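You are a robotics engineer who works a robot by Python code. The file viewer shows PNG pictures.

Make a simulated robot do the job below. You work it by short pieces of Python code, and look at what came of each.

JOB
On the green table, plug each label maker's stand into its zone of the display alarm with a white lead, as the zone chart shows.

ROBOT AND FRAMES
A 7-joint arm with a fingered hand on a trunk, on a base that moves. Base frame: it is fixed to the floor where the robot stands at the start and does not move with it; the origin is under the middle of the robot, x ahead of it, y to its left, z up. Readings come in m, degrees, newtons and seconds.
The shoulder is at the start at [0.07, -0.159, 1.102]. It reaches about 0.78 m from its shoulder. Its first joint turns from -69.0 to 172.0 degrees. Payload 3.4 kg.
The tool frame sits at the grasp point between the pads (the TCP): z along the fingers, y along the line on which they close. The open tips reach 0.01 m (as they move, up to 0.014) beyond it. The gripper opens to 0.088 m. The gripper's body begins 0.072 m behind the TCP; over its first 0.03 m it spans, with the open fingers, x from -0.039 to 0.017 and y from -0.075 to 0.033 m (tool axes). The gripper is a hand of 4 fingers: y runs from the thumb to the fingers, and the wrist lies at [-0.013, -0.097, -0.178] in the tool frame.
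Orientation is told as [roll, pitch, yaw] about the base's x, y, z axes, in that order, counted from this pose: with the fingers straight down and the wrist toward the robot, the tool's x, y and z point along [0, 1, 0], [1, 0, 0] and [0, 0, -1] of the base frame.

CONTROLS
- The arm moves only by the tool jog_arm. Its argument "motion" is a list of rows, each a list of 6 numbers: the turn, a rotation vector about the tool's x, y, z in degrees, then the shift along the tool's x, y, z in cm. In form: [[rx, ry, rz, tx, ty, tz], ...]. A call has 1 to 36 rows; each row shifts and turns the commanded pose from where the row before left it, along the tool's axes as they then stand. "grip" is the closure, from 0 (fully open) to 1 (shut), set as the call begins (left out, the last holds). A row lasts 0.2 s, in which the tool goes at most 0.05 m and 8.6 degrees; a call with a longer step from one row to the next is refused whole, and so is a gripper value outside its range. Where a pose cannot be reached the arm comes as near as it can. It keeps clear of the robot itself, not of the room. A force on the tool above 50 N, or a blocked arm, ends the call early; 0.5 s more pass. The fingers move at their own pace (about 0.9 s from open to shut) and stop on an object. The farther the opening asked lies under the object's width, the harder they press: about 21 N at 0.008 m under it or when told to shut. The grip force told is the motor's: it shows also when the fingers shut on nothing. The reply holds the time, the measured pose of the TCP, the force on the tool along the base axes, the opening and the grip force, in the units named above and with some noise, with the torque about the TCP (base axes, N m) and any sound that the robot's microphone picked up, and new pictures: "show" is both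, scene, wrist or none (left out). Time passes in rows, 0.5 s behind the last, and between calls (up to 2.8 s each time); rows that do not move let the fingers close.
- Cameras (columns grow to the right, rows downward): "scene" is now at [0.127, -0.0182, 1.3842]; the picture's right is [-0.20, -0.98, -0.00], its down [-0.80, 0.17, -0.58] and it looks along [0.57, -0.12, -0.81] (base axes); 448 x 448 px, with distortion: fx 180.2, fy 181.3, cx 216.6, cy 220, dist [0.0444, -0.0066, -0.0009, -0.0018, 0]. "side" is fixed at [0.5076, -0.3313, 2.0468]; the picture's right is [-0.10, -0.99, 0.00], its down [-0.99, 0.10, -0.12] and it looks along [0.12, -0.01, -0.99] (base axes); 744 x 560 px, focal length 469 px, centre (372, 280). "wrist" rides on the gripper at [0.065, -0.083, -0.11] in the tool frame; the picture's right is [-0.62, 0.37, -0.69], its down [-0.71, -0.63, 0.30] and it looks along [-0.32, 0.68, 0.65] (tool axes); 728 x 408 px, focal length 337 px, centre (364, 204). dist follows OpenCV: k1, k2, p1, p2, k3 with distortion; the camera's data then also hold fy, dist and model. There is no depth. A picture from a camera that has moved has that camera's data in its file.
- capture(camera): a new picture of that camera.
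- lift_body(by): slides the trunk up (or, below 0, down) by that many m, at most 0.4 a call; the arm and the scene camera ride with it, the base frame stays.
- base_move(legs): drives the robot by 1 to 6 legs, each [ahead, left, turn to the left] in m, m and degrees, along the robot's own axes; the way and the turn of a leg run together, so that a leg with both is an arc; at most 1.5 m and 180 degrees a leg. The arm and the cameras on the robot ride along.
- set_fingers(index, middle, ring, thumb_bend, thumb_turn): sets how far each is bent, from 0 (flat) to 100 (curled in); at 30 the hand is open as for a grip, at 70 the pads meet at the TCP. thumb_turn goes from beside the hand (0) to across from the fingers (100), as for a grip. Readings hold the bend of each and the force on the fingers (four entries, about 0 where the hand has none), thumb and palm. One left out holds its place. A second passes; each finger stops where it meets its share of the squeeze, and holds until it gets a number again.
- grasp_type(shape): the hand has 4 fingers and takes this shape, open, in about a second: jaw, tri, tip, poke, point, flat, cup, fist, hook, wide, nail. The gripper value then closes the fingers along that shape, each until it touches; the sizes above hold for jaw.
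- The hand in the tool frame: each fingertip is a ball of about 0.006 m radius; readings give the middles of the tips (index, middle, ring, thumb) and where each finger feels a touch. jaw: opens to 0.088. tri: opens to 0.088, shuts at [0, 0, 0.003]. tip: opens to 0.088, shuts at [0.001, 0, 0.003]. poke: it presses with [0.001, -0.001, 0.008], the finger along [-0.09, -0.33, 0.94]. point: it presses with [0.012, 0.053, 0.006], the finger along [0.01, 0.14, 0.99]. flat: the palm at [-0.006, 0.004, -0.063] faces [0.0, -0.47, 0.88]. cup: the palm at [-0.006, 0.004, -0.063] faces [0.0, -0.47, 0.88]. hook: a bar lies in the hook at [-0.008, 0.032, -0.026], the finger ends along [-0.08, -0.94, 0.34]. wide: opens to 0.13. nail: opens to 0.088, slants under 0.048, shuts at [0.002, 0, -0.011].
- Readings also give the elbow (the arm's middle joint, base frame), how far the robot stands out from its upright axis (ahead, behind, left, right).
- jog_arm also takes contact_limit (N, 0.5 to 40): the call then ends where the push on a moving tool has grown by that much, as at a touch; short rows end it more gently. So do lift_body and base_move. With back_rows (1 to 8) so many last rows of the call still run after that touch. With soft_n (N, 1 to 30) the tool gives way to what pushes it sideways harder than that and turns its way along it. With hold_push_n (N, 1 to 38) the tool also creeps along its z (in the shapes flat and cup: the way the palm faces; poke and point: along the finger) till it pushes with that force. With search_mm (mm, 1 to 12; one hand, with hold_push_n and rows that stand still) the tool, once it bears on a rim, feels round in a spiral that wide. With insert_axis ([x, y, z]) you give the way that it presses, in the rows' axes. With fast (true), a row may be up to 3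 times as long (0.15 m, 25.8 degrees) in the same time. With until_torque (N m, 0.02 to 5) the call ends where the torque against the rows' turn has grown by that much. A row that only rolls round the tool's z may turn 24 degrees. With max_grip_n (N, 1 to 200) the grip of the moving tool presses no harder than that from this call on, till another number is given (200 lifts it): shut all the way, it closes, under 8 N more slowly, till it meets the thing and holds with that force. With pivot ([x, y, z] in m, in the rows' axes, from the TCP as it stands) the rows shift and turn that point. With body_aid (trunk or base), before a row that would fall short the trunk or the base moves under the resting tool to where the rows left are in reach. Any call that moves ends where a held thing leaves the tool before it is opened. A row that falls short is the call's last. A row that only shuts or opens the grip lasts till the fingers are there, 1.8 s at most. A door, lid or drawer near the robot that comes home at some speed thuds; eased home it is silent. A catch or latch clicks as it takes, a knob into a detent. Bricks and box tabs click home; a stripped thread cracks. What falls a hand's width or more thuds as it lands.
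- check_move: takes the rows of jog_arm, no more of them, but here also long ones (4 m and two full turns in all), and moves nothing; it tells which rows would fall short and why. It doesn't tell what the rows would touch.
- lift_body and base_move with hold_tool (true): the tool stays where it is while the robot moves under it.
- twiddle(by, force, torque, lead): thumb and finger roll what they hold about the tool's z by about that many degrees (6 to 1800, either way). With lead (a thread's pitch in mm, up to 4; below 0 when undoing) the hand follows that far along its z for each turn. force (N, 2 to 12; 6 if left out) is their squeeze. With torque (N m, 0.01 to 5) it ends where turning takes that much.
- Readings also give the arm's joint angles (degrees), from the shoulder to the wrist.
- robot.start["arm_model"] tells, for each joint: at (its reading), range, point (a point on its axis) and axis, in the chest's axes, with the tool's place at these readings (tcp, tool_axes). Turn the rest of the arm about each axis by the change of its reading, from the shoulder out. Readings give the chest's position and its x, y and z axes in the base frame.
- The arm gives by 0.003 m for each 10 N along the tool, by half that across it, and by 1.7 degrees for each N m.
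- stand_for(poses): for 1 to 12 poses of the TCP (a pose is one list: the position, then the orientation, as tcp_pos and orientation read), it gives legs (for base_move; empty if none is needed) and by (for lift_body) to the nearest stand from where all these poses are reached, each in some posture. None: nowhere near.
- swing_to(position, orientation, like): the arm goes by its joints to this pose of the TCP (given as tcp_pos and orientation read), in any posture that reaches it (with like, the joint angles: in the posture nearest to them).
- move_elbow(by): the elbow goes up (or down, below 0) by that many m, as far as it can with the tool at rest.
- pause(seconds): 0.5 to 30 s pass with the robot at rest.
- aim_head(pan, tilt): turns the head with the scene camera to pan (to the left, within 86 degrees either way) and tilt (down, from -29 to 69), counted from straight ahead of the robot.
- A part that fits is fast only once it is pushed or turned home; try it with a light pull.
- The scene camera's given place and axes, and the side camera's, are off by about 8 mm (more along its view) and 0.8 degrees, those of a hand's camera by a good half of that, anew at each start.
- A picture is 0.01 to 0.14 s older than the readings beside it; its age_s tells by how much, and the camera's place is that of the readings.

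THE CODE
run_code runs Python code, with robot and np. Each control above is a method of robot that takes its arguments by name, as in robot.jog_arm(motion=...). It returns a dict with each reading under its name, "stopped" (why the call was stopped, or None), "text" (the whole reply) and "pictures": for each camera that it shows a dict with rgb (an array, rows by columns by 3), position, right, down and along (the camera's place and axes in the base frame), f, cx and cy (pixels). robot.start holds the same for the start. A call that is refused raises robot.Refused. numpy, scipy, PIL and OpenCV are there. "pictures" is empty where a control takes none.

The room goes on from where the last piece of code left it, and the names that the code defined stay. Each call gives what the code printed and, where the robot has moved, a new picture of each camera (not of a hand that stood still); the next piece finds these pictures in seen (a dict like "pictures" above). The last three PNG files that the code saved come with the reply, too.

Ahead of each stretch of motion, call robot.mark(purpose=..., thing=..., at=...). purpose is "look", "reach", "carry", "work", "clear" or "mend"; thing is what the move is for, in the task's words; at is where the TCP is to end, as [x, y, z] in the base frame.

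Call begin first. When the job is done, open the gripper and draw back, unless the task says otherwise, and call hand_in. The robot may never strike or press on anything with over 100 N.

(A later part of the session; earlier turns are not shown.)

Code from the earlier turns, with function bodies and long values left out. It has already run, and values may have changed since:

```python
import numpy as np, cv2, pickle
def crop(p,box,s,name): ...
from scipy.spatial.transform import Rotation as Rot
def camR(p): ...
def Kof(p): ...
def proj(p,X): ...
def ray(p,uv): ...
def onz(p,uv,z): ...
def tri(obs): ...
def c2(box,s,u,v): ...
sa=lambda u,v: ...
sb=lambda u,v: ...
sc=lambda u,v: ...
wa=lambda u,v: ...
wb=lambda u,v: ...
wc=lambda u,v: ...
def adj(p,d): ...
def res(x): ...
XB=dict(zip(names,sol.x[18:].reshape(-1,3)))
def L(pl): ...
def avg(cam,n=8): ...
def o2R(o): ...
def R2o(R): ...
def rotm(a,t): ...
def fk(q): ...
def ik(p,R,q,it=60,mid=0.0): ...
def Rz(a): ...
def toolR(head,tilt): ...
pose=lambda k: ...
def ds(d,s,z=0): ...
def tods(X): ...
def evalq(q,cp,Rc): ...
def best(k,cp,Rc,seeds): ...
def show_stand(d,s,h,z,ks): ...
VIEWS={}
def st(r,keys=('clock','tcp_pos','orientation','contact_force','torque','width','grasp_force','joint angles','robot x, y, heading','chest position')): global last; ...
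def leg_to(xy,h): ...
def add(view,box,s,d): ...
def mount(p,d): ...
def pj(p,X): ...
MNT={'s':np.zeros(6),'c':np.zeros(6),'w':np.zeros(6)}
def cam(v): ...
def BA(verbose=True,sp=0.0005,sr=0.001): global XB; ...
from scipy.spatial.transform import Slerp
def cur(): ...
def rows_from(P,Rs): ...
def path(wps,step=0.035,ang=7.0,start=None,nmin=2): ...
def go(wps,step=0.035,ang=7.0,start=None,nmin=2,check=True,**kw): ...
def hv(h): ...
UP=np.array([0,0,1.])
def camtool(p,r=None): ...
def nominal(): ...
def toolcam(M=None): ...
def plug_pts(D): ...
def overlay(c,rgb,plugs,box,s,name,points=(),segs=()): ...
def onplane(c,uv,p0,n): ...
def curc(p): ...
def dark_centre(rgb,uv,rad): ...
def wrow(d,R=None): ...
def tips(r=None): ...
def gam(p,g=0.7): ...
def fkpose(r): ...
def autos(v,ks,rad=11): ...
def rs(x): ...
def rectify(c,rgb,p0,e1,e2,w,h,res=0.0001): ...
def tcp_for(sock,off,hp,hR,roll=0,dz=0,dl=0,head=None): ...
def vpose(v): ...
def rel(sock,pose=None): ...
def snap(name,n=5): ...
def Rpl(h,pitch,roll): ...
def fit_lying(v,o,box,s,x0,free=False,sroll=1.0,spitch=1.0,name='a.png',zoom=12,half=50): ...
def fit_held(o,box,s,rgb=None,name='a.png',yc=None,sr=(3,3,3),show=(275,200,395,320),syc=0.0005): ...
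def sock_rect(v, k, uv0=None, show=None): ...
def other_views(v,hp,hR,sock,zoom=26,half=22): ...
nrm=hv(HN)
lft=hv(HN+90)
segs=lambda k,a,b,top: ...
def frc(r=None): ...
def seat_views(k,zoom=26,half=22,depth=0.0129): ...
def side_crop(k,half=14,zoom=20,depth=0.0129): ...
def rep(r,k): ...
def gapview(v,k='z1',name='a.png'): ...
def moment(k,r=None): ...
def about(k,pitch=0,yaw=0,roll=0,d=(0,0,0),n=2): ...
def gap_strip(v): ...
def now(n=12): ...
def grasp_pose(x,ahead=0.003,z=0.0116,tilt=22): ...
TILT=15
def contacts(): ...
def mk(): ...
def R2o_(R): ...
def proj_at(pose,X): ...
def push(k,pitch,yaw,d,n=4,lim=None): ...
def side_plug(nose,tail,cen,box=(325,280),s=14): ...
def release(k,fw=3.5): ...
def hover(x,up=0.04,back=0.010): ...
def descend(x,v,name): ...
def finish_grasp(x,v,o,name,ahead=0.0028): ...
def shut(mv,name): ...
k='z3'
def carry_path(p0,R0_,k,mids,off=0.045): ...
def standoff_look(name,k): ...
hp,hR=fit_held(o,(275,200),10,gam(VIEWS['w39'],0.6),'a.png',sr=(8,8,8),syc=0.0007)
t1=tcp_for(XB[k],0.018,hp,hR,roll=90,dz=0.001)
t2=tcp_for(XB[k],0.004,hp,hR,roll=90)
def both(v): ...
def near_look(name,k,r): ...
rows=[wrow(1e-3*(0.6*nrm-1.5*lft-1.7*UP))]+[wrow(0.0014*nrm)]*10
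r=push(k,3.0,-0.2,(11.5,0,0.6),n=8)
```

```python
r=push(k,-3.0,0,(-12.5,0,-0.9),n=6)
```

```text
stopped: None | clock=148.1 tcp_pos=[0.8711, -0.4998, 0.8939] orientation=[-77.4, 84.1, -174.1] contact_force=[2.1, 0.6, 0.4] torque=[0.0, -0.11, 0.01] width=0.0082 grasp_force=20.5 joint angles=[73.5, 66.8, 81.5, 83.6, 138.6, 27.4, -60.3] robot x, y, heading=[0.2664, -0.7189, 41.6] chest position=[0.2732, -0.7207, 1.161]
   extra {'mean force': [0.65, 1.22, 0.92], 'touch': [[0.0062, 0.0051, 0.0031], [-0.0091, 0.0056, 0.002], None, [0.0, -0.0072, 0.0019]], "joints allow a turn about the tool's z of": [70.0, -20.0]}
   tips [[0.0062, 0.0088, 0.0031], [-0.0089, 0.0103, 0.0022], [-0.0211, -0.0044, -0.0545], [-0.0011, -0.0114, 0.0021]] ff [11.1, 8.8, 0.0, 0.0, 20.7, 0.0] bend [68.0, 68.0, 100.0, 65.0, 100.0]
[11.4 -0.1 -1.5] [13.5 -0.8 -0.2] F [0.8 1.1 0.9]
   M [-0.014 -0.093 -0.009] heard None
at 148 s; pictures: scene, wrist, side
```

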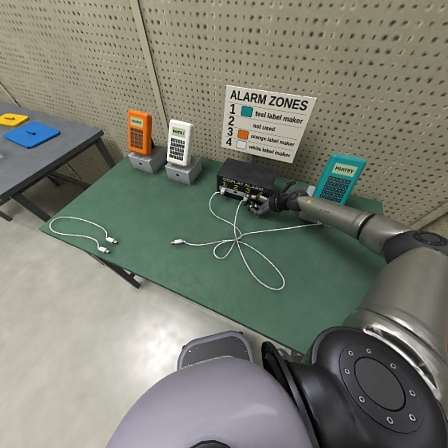

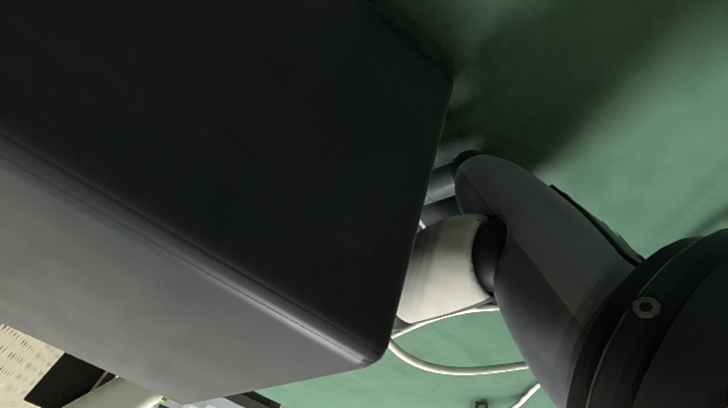

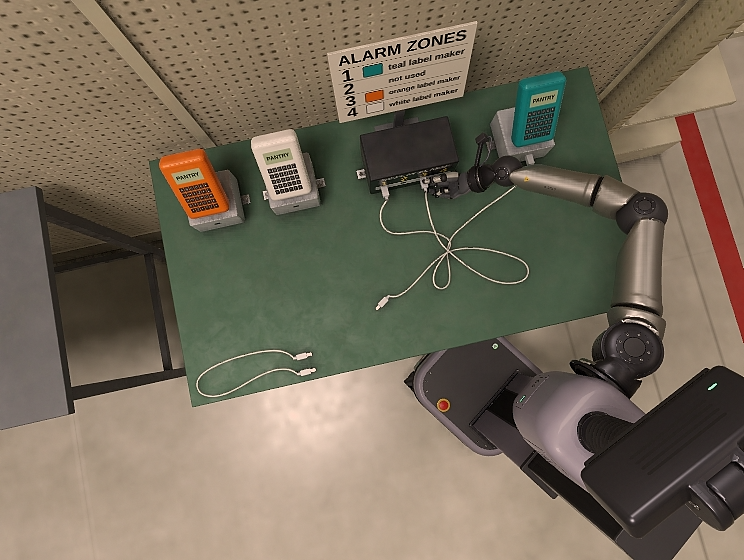

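```python
r=push(k,-1.0,0,(-3.5,0,0),n=2)
```

```text
stopped: None | clock=149.0 tcp_pos=[0.8693, -0.4997, 0.8949] orientation=[-79.6, 85.4, -176.5] contact_force=[5.4, 3.1, 0.0] torque=[-0.02, -0.1, 0.01] width=0.0081 grasp_force=20.8 joint angles=[73.6, 67.5, 81.1, 85.3, 137.6, 25.4, -60.1] robot x, y, heading=[0.2663, -0.7189, 41.6] chest position=[0.2739, -0.7198, 1.1601]
   extra {'mean force': [5.08, 1.95, 0.09], 'touch': [[0.0069, 0.0047, 0.0027], [-0.009, 0.0063, 0.0027], None, [0.0017, -0.0081, 0.0034]], "joints allow a turn about the tool's z of": [70.0, -20.0]}
   tips [[0.0062, 0.0088, 0.0031], [-0.0085, 0.0096, 0.0016], [-0.0211, -0.0044, -0.0545], [0.0007, -0.0123, 0.0024]] ff [11.3, 8.0, 0.0, 0.1, 19.9, 0.0] bend [68.0, 68.0, 100.0, 65.0, 100.0]
[9.6 0.1 0.1] [ 9.4 -0.6 -0.7] F [5.3 1.3 0.1]
   M [-0.031 -0.1   -0.004] heard None
at 149 s; pictures: scene, wrist, side
```

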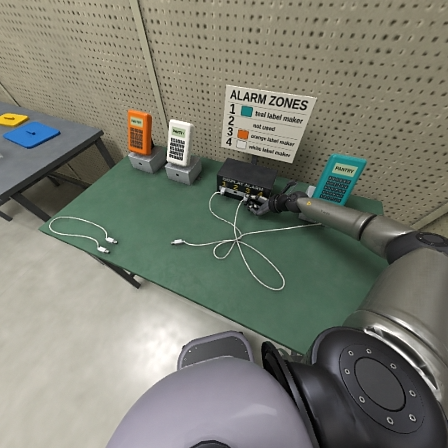

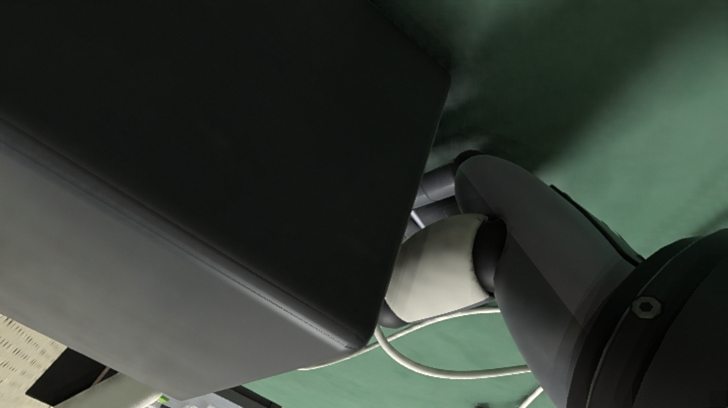

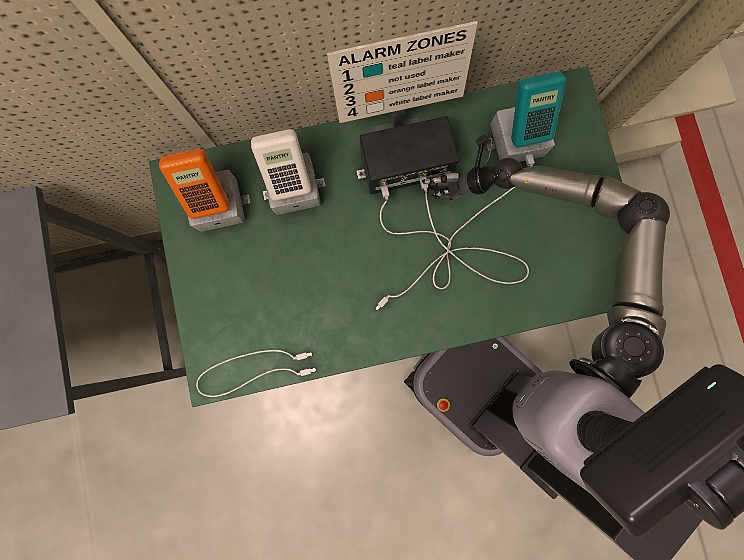

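```python
r=release(k,fw=2.0); seat_views(k)
q,_=avg('side',10); cs=mount(q,MNT['s']); crop(gam(q,0.8),(345,265,425,345),14,'a.png')
```

```text
stopped: None | clock=150.5 tcp_pos=[0.8608, -0.5283, 0.9018] orientation=[-78.9, 85.2, -175.6] contact_force=[0.4, 0.0, 0.4] torque=[0.01, 0.01, 0.0] width=0.0187 grasp_force=0.2 joint angles=[73.6, 73.2, 81.3, 90.2, 137.6, 26.3, -61.0] robot x, y, heading=[0.2662, -0.7189, 41.6] chest position=[0.2713, -0.7213, 1.1608]
   extra {"joints allow a turn about the tool's z of": [90.0, -20.0]}
   tips [[0.0077, 0.0157, 0.0031], [-0.0083, 0.0152, 0.0039], [-0.0199, -0.0057, -0.047], [0.0004, -0.0164, 0.0035]] ff [0.1, 0.0, 0.0, 0.0, 0.2, 0.0] bend [61.0, 61.0, 95.0, 62.0, 100.0]
at 151 s; pictures: scene, wrist, side, b.png, c.png, a.png
```

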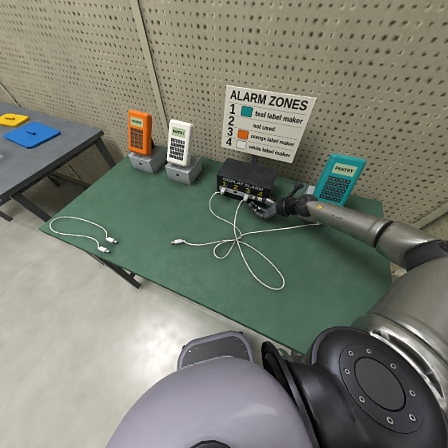

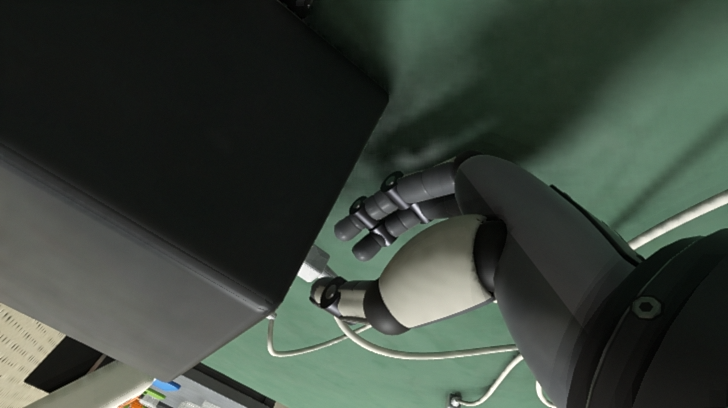

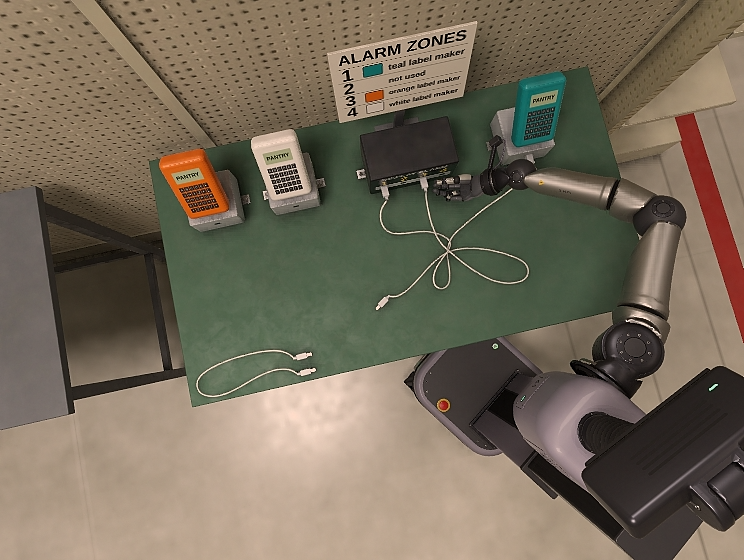

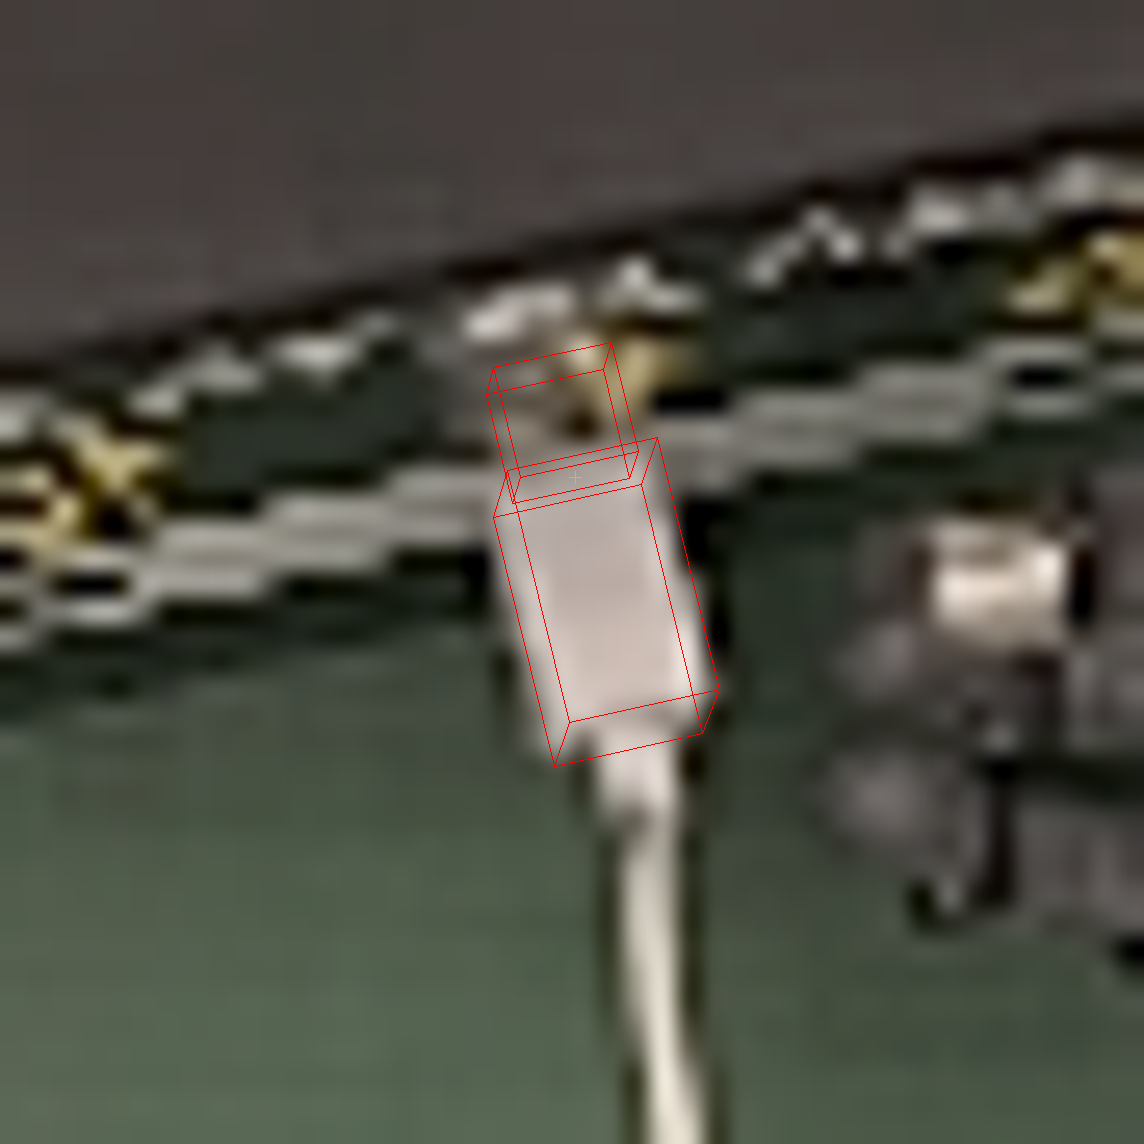

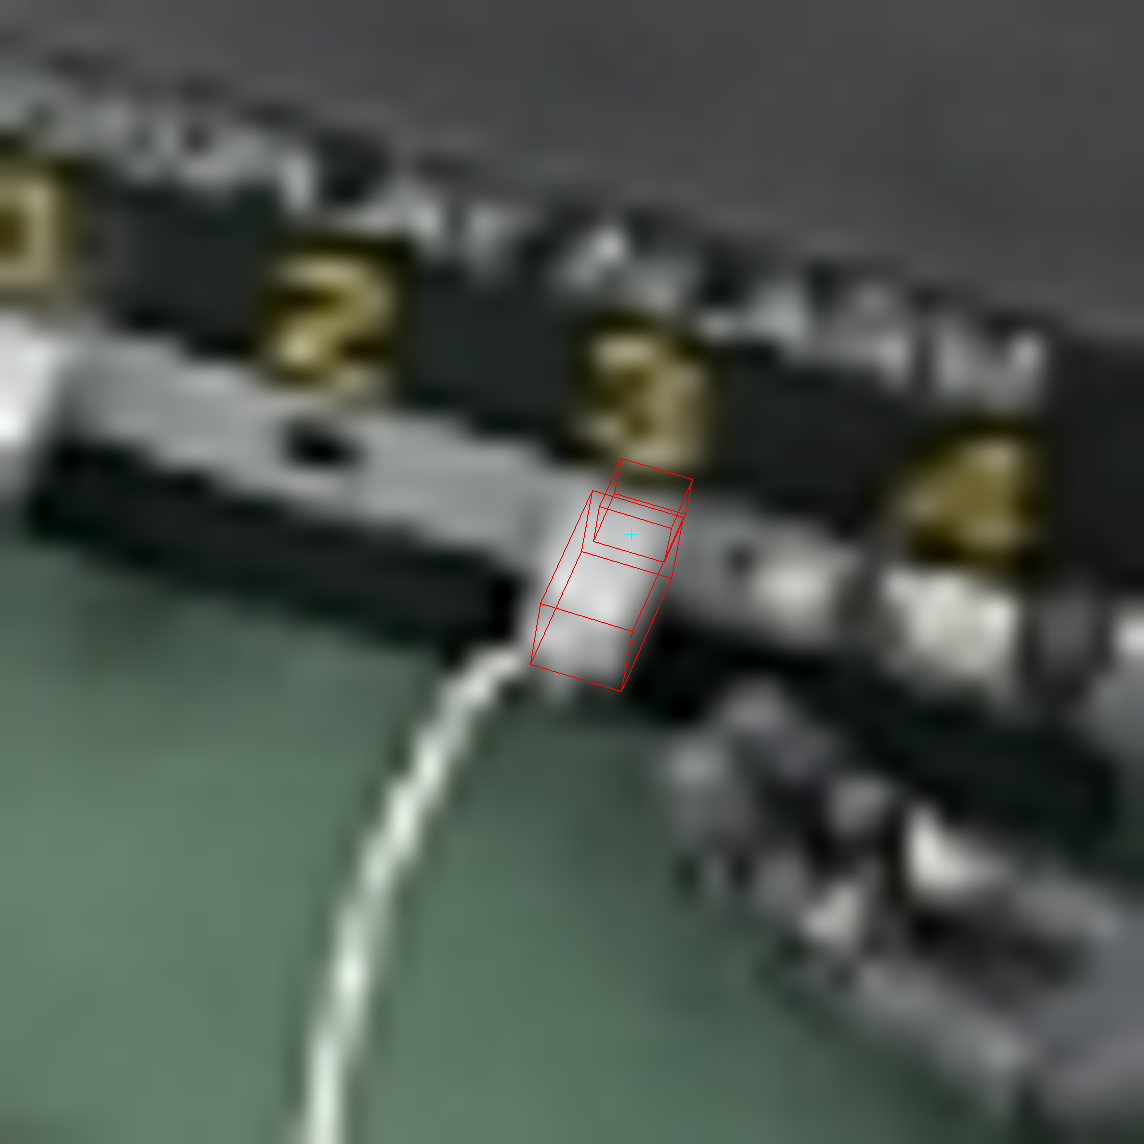

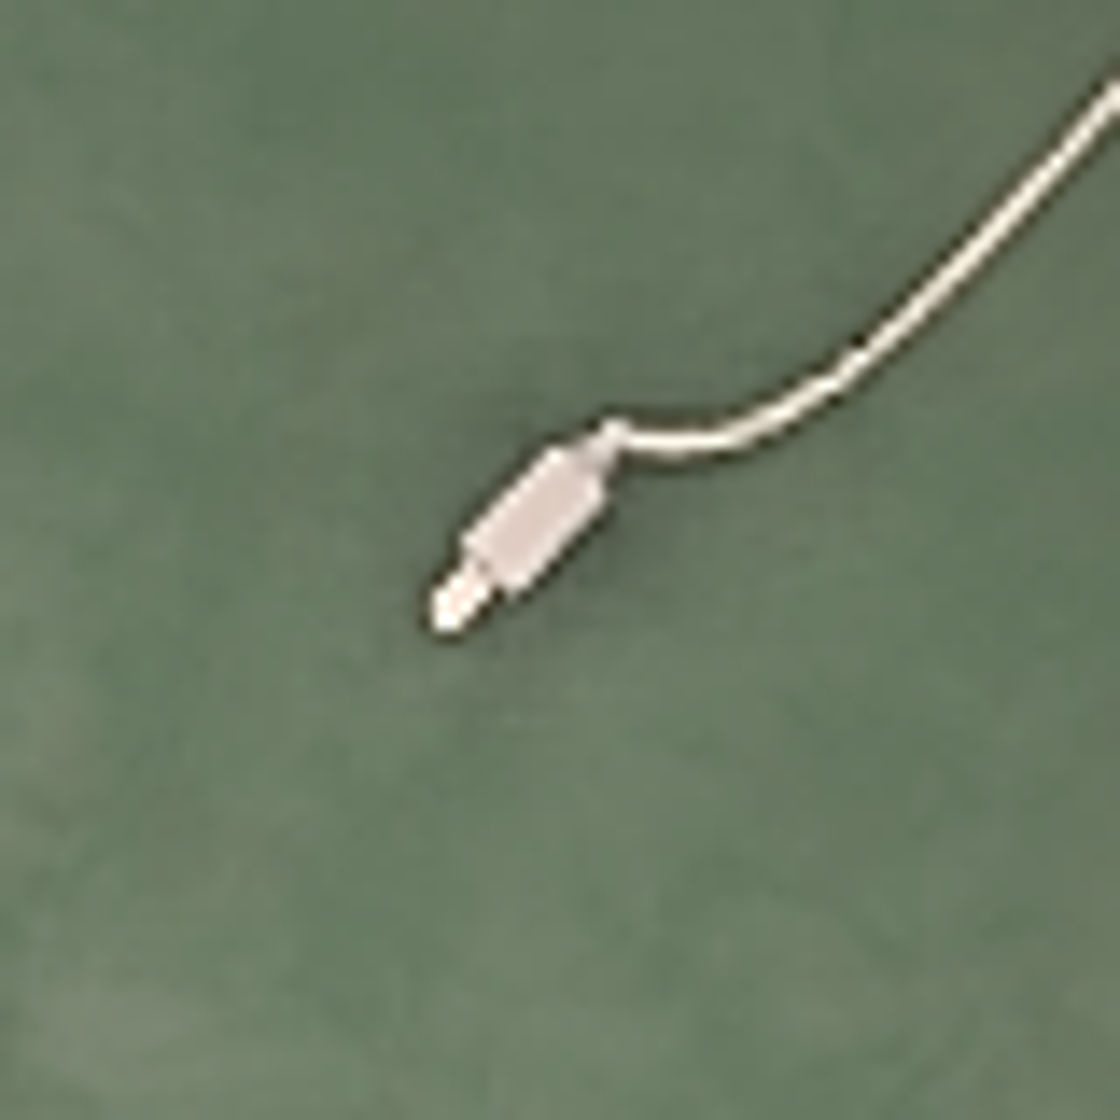

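```python
xB1=side_plug((438,625),(617,427),(535,522),box=(345,265)); print(xB1)
p0,R0_=cur(); ph,Rh=hover(xB1)
sl=Slerp([0,1],Rot.from_matrix([R0_,Rh]))
wp=[(p0-0.055*nrm+0.04*UP,R0_),(np.array([0.73,-0.49,0.975]),sl(0.35).as_matrix()),(np.array([0.63,-0.41,0.95]),sl(0.85).as_matrix()),(ph,Rh)]
rows=path(wp,0.04,7.0,(p0,R0_)); c=robot.check_move(motion=rows); print(len(rows),c['text'])
def hover_look(name,x):
    snap(name); u=pj(cam(name),x[:3])[0].astype(int); box=(int(u[0]-55),int(u[1]-55),int(u[0]+45),int(u[1]+45)); print(box)
    crop(gam(VIEWS[name],0.6),box,12,'a.png'); return box
if 'short' not in c['text']:
    robot.mark(purpose='reach',thing="plug of the white lead for the orange label maker's stand",at=grasp_pose(xB1,tilt=TILT)[0].round(4).tolist())
    r=st(robot.jog_arm(motion=rows,grip=0.7,show='wrist')); box=hover_look('w42',xB1)
```

```text
[  0.587   -0.3643   0.858  132.1703   0.       0.    ]
25 every row is in reach
fingertips at the last pose, as now bent (base frame): [[0.602, -0.358, 0.901], [0.613, -0.369, 0.896], [0.614, -0.403, 0.942], [0.583, -0.386, 0.899]]
stopped: None | clock=156.0 tcp_pos=[0.5951, -0.3747, 0.9024] orientation=[14.7, -0.1, 42.2] contact_force=[-0.8, 0.2, -0.2] torque=[0.0, -0.03, -0.01] width=0.0239 grasp_force=0.1 joint angles=[93.7, 32.5, 68.0, 116.6, 41.5, 59.8, -72.6] robot x, y, heading=[0.2663, -0.7189, 41.6] chest position=[0.2727, -0.7203, 1.1648]
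   extra {"joints allow a turn about the tool's z of": [290.0, -220.0]}
(233, 221, 333, 321)
at 156 s; pictures: scene, wrist, side, a.png
```

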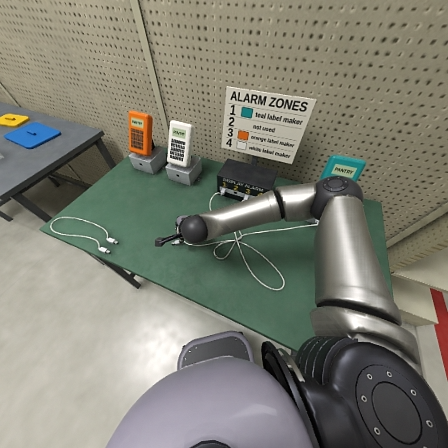

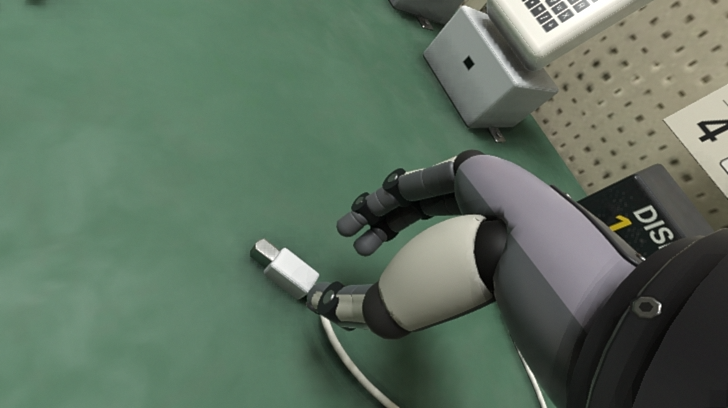

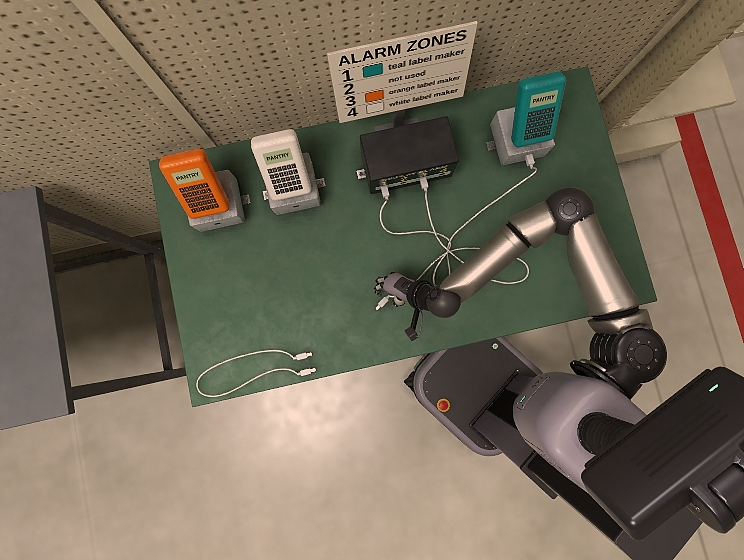

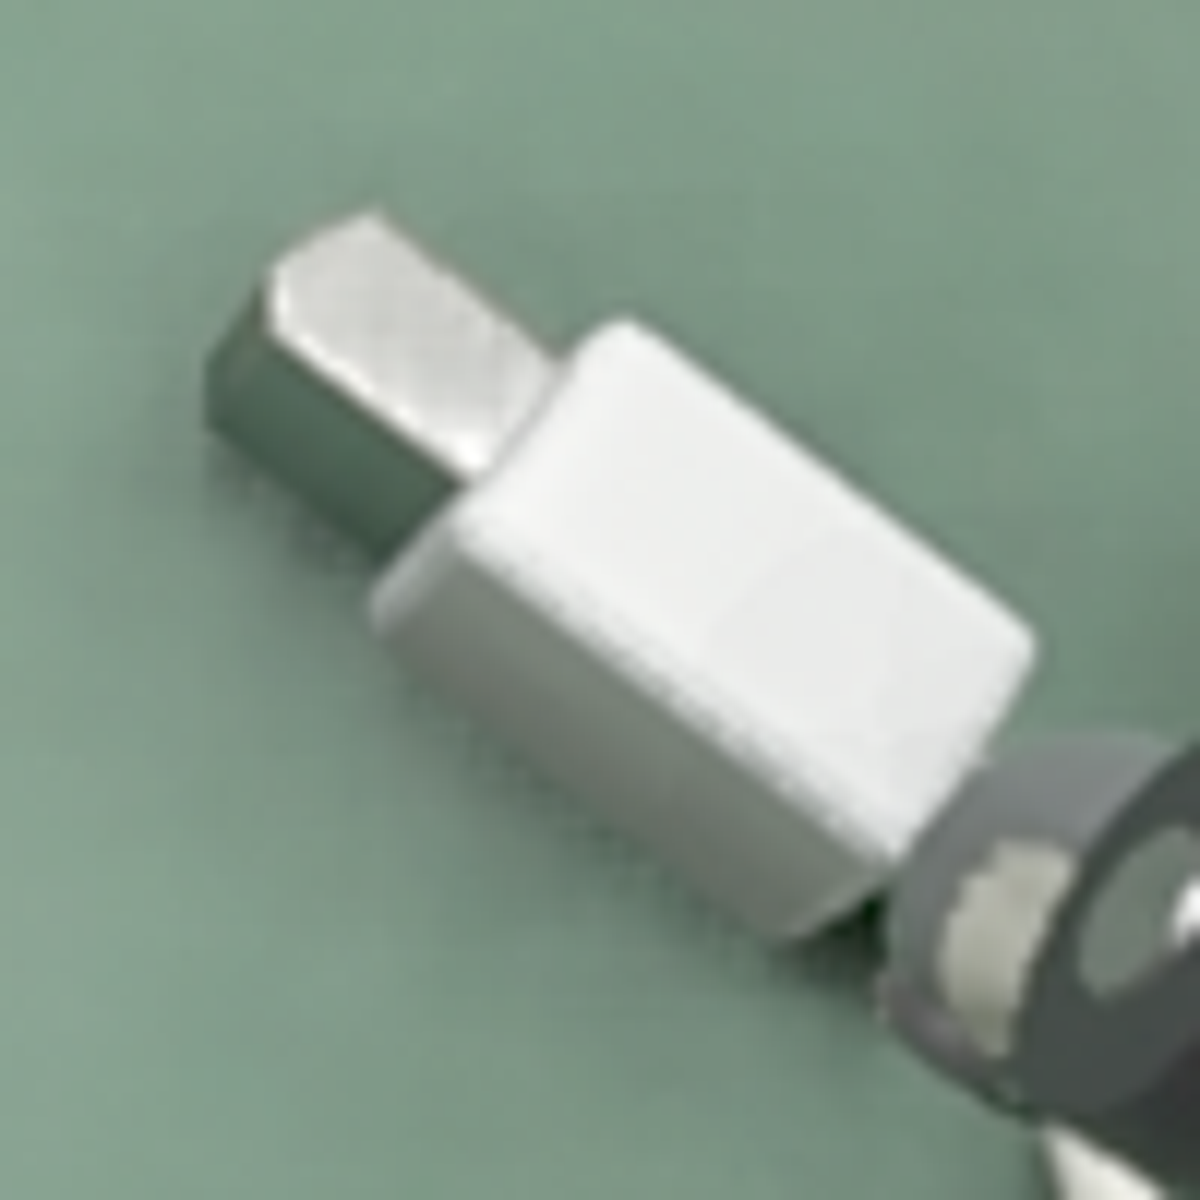

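```python
o={'Nrt':(378,204),'Nlt':(272,332),'Nlu':(205,423),'nlt':(470,483),'frt':(617,303),'flt':(450,528),'flu':(357,628),'brt':(1052,640),'blt':(895,868),'blu':(780,955)}
xB1=fit_lying('w42',o,box,12,xB1,name='b.png')
pg=descend(xB1,'w42','w43')
```

```text
lying [ 0.5887 -0.3631  0.8584] head,pitch,roll [130.1   0.8  -1. ] [] res [ 0.6  2.4  0.9  0.1  1.1  0.4  0.9  0.5  0.4  0.7 -1.1 -1.6 -1.1 -0.3 -1.8 -0.5  0.1 -0.4 -0.3 -1.   1.2  0.8 -1. ]
stopped: None | clock=158.1 tcp_pos=[0.5902, -0.3642, 0.8626] orientation=[14.8, 0.2, 40.4] contact_force=[0.9, -0.4, 1.6] torque=[0.01, -0.08, 0.01] width=0.0239 grasp_force=0.0 joint angles=[87.8, 28.7, 67.0, 111.7, 35.9, 59.8, -68.7] robot x, y, heading=[0.2663, -0.7189, 41.6] chest position=[0.2726, -0.7202, 1.1646]
   extra {'touch': [None, [-0.0111, 0.0176, 0.0103], None, None], "joints allow a turn about the tool's z of": [300.0, -220.0]}
   rows 6 err mm [-0.3  1.  -0.2] deg [-0.28  0.02  0.26]
   tips [[0.0076, 0.0187, 0.0022], [-0.0071, 0.0191, 0.0038], [-0.0211, -0.0063, -0.0463], [-0.0006, -0.02, 0.0026]] ff [0.1, 1.5, 0.0, 0.0, 0.0, 0.0] bend [58.0, 58.0, 95.0, 59.0, 100.0]
touch [None, [-0.0111, 0.0176, 0.0103], None, None] TCP [ 0.592  -0.3652  0.8625] want [ 0.5905 -0.3652  0.8628]
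at 158 s; pictures: scene, wrist, side, b.png, a.png
```

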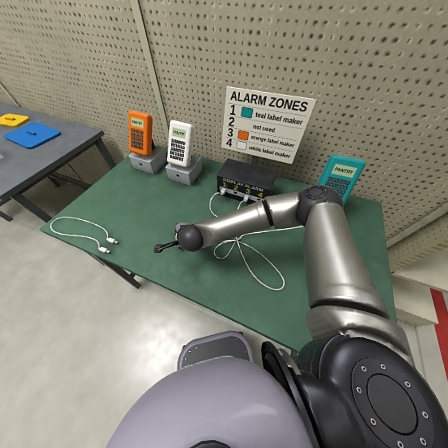

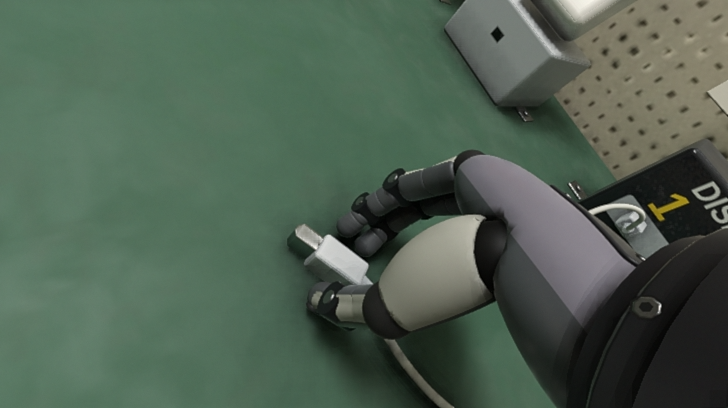

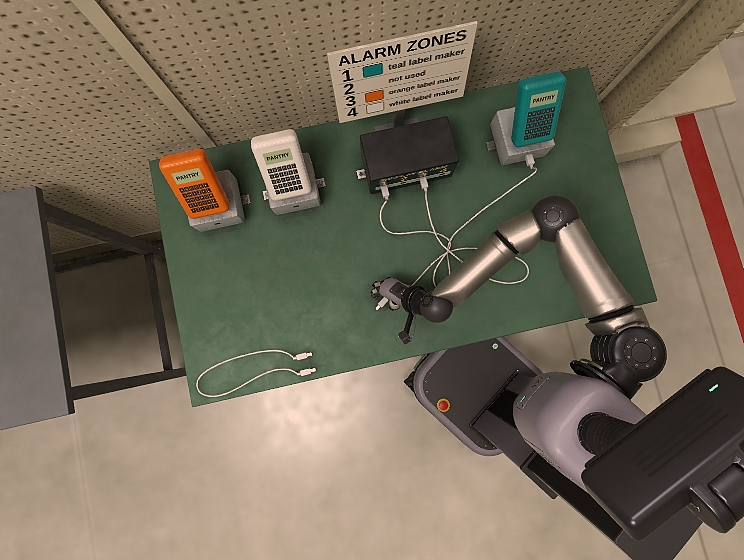

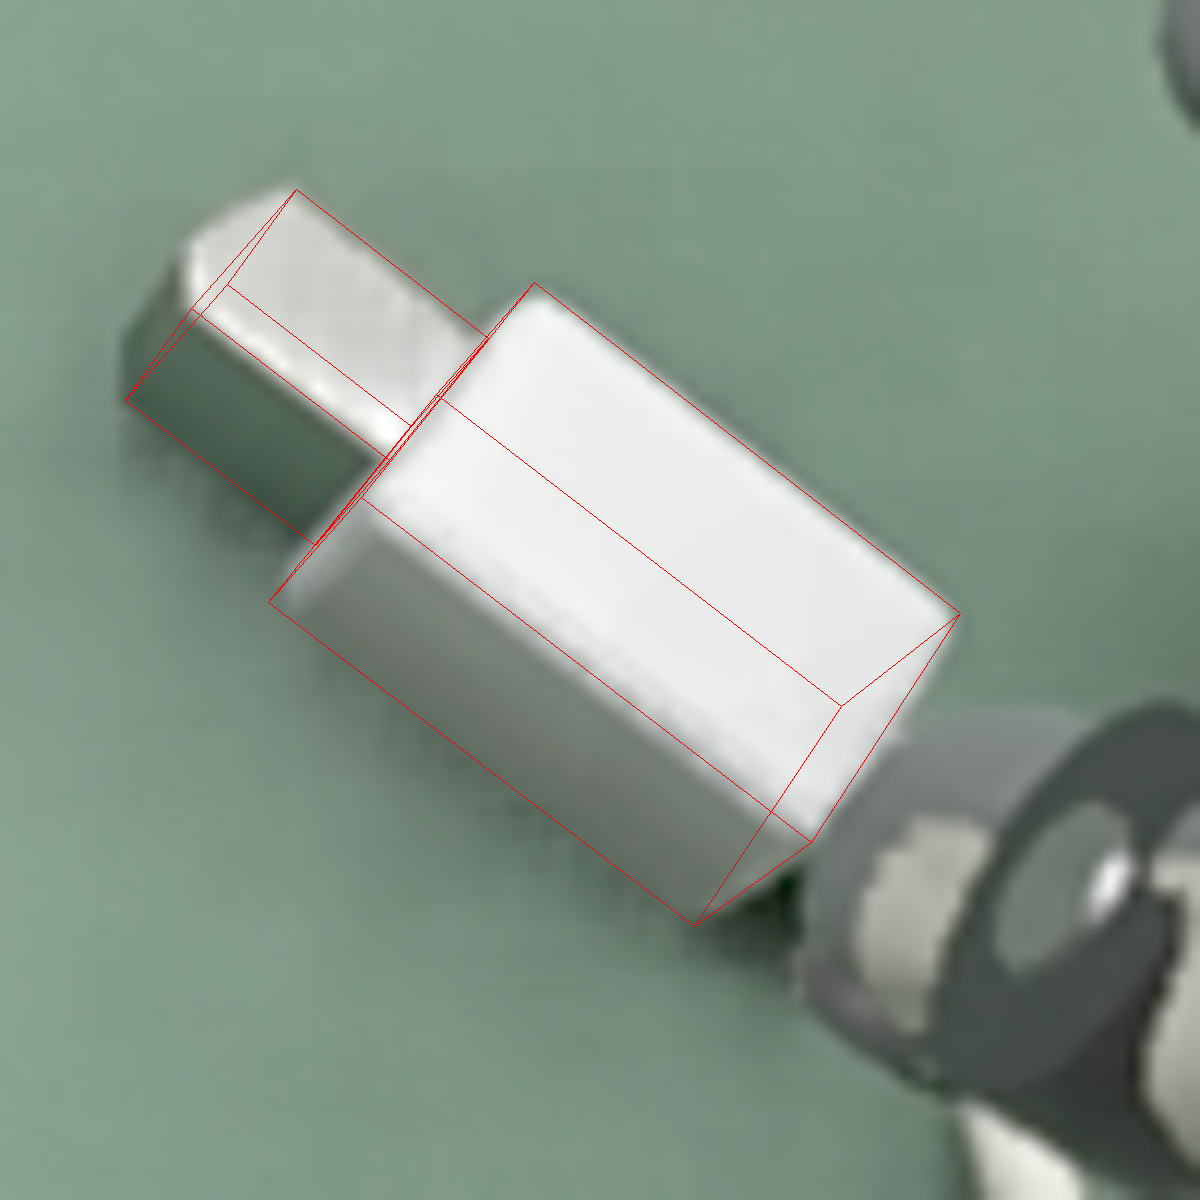

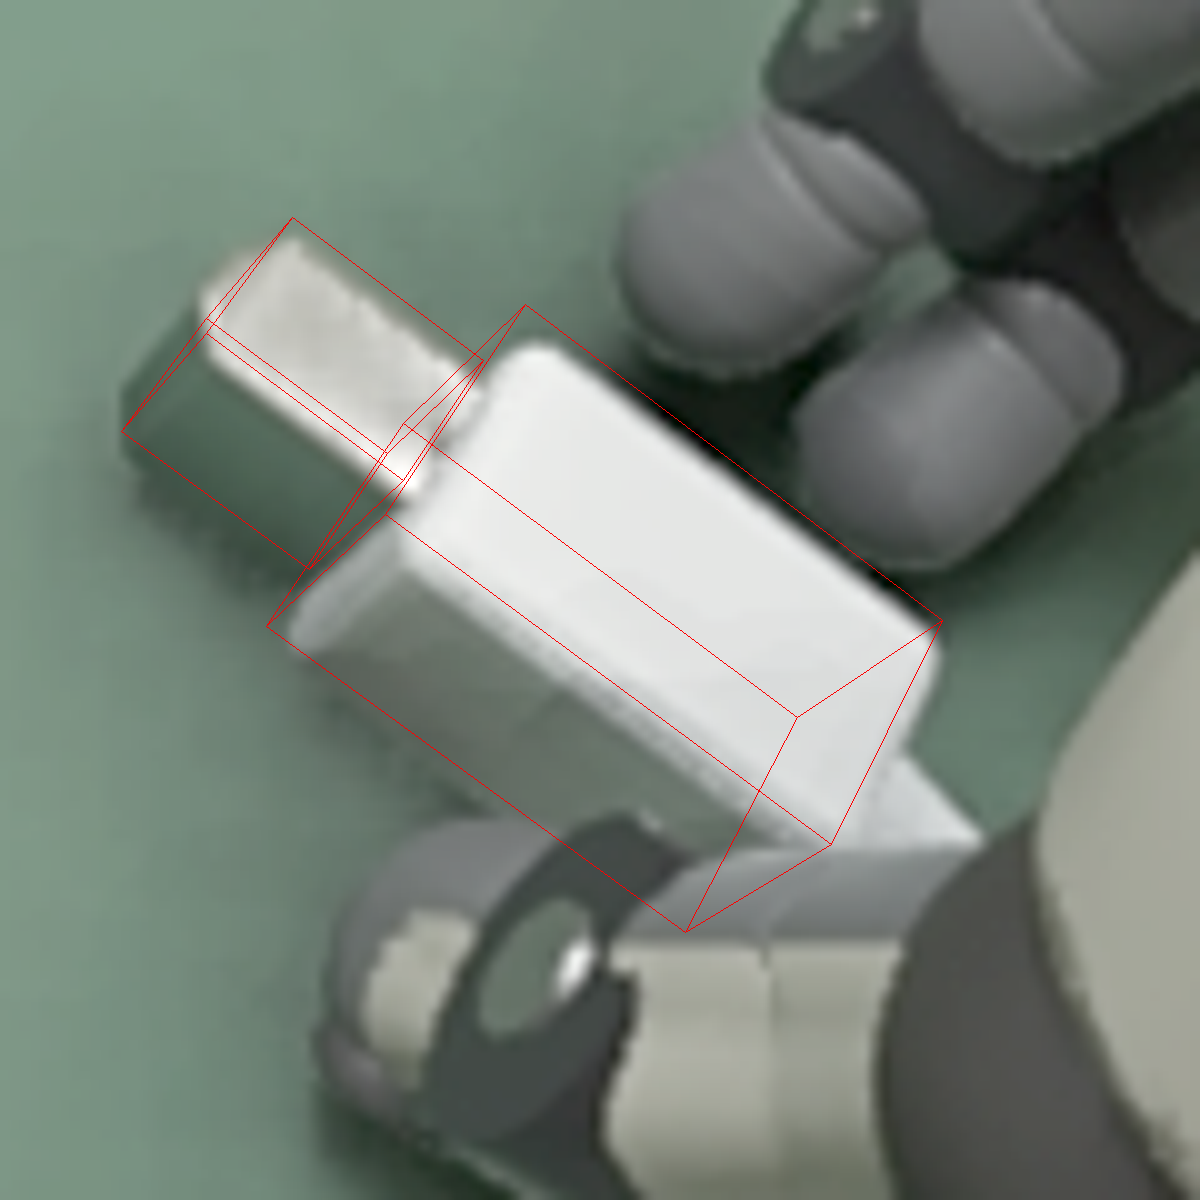

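```python
o={'Nrt':(297,236),'Nlt':(210,355),'Nlu':(125,455),'nlt':(410,500),'frt':(530,325),'flt':(395,540),'flu':(275,650),'brt':(955,640)}
xB1,mv=finish_grasp(xB1,'w43',o,'w44',ahead=0.003)
if np.linalg.norm(mv)<0.004: shut(mv,'w44')
```

```text
lying [ 0.5887 -0.3641  0.8584] head,pitch,roll [130.4   1.   -1. ] [] res [ 0.2  0.9  0.6  0.4  0.7 -0.2  0.2  0.6  0.2 -0.2 -0.6 -0.7 -0.3 -0.4 -1.2 -0.5  0.8  1.  -0. ]
plug from TCP: ahead,left,up [ 3.   1.8 -4.1]
move [-1.3 -1.2  0. ]
stopped: None | clock=159.5 tcp_pos=[0.5902, -0.3663, 0.8615] orientation=[14.9, 0.2, 40.4] contact_force=[0.5, 0.4, 2.2] torque=[0.01, -0.03, 0.02] width=0.0078 grasp_force=16.1 joint angles=[87.8, 28.7, 66.9, 112.1, 35.6, 60.0, -68.3] robot x, y, heading=[0.2663, -0.7189, 41.6] chest position=[0.2725, -0.7204, 1.1645]
   extra {'mean force': [0.73, 0.41, 2.92], 'touch': [[0.0066, 0.0083, 0.004], [-0.0078, 0.008, 0.0037], None, [0.0002, -0.006, 0.0015]], "joints allow a turn about the tool's z of": [300.0, -220.0]}
   tips [[0.0066, 0.0115, 0.0043], [-0.0059, 0.0117, 0.0037], [-0.0209, -0.0059, -0.0502], [0.0007, -0.0102, 0.0024]] ff [9.9, 10.5, 0.1, 0.0, 18.9, 0.0] bend [65.0, 66.0, 98.0, 67.0, 100.0]
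at 160 s; pictures: scene, wrist, side, a.png
```

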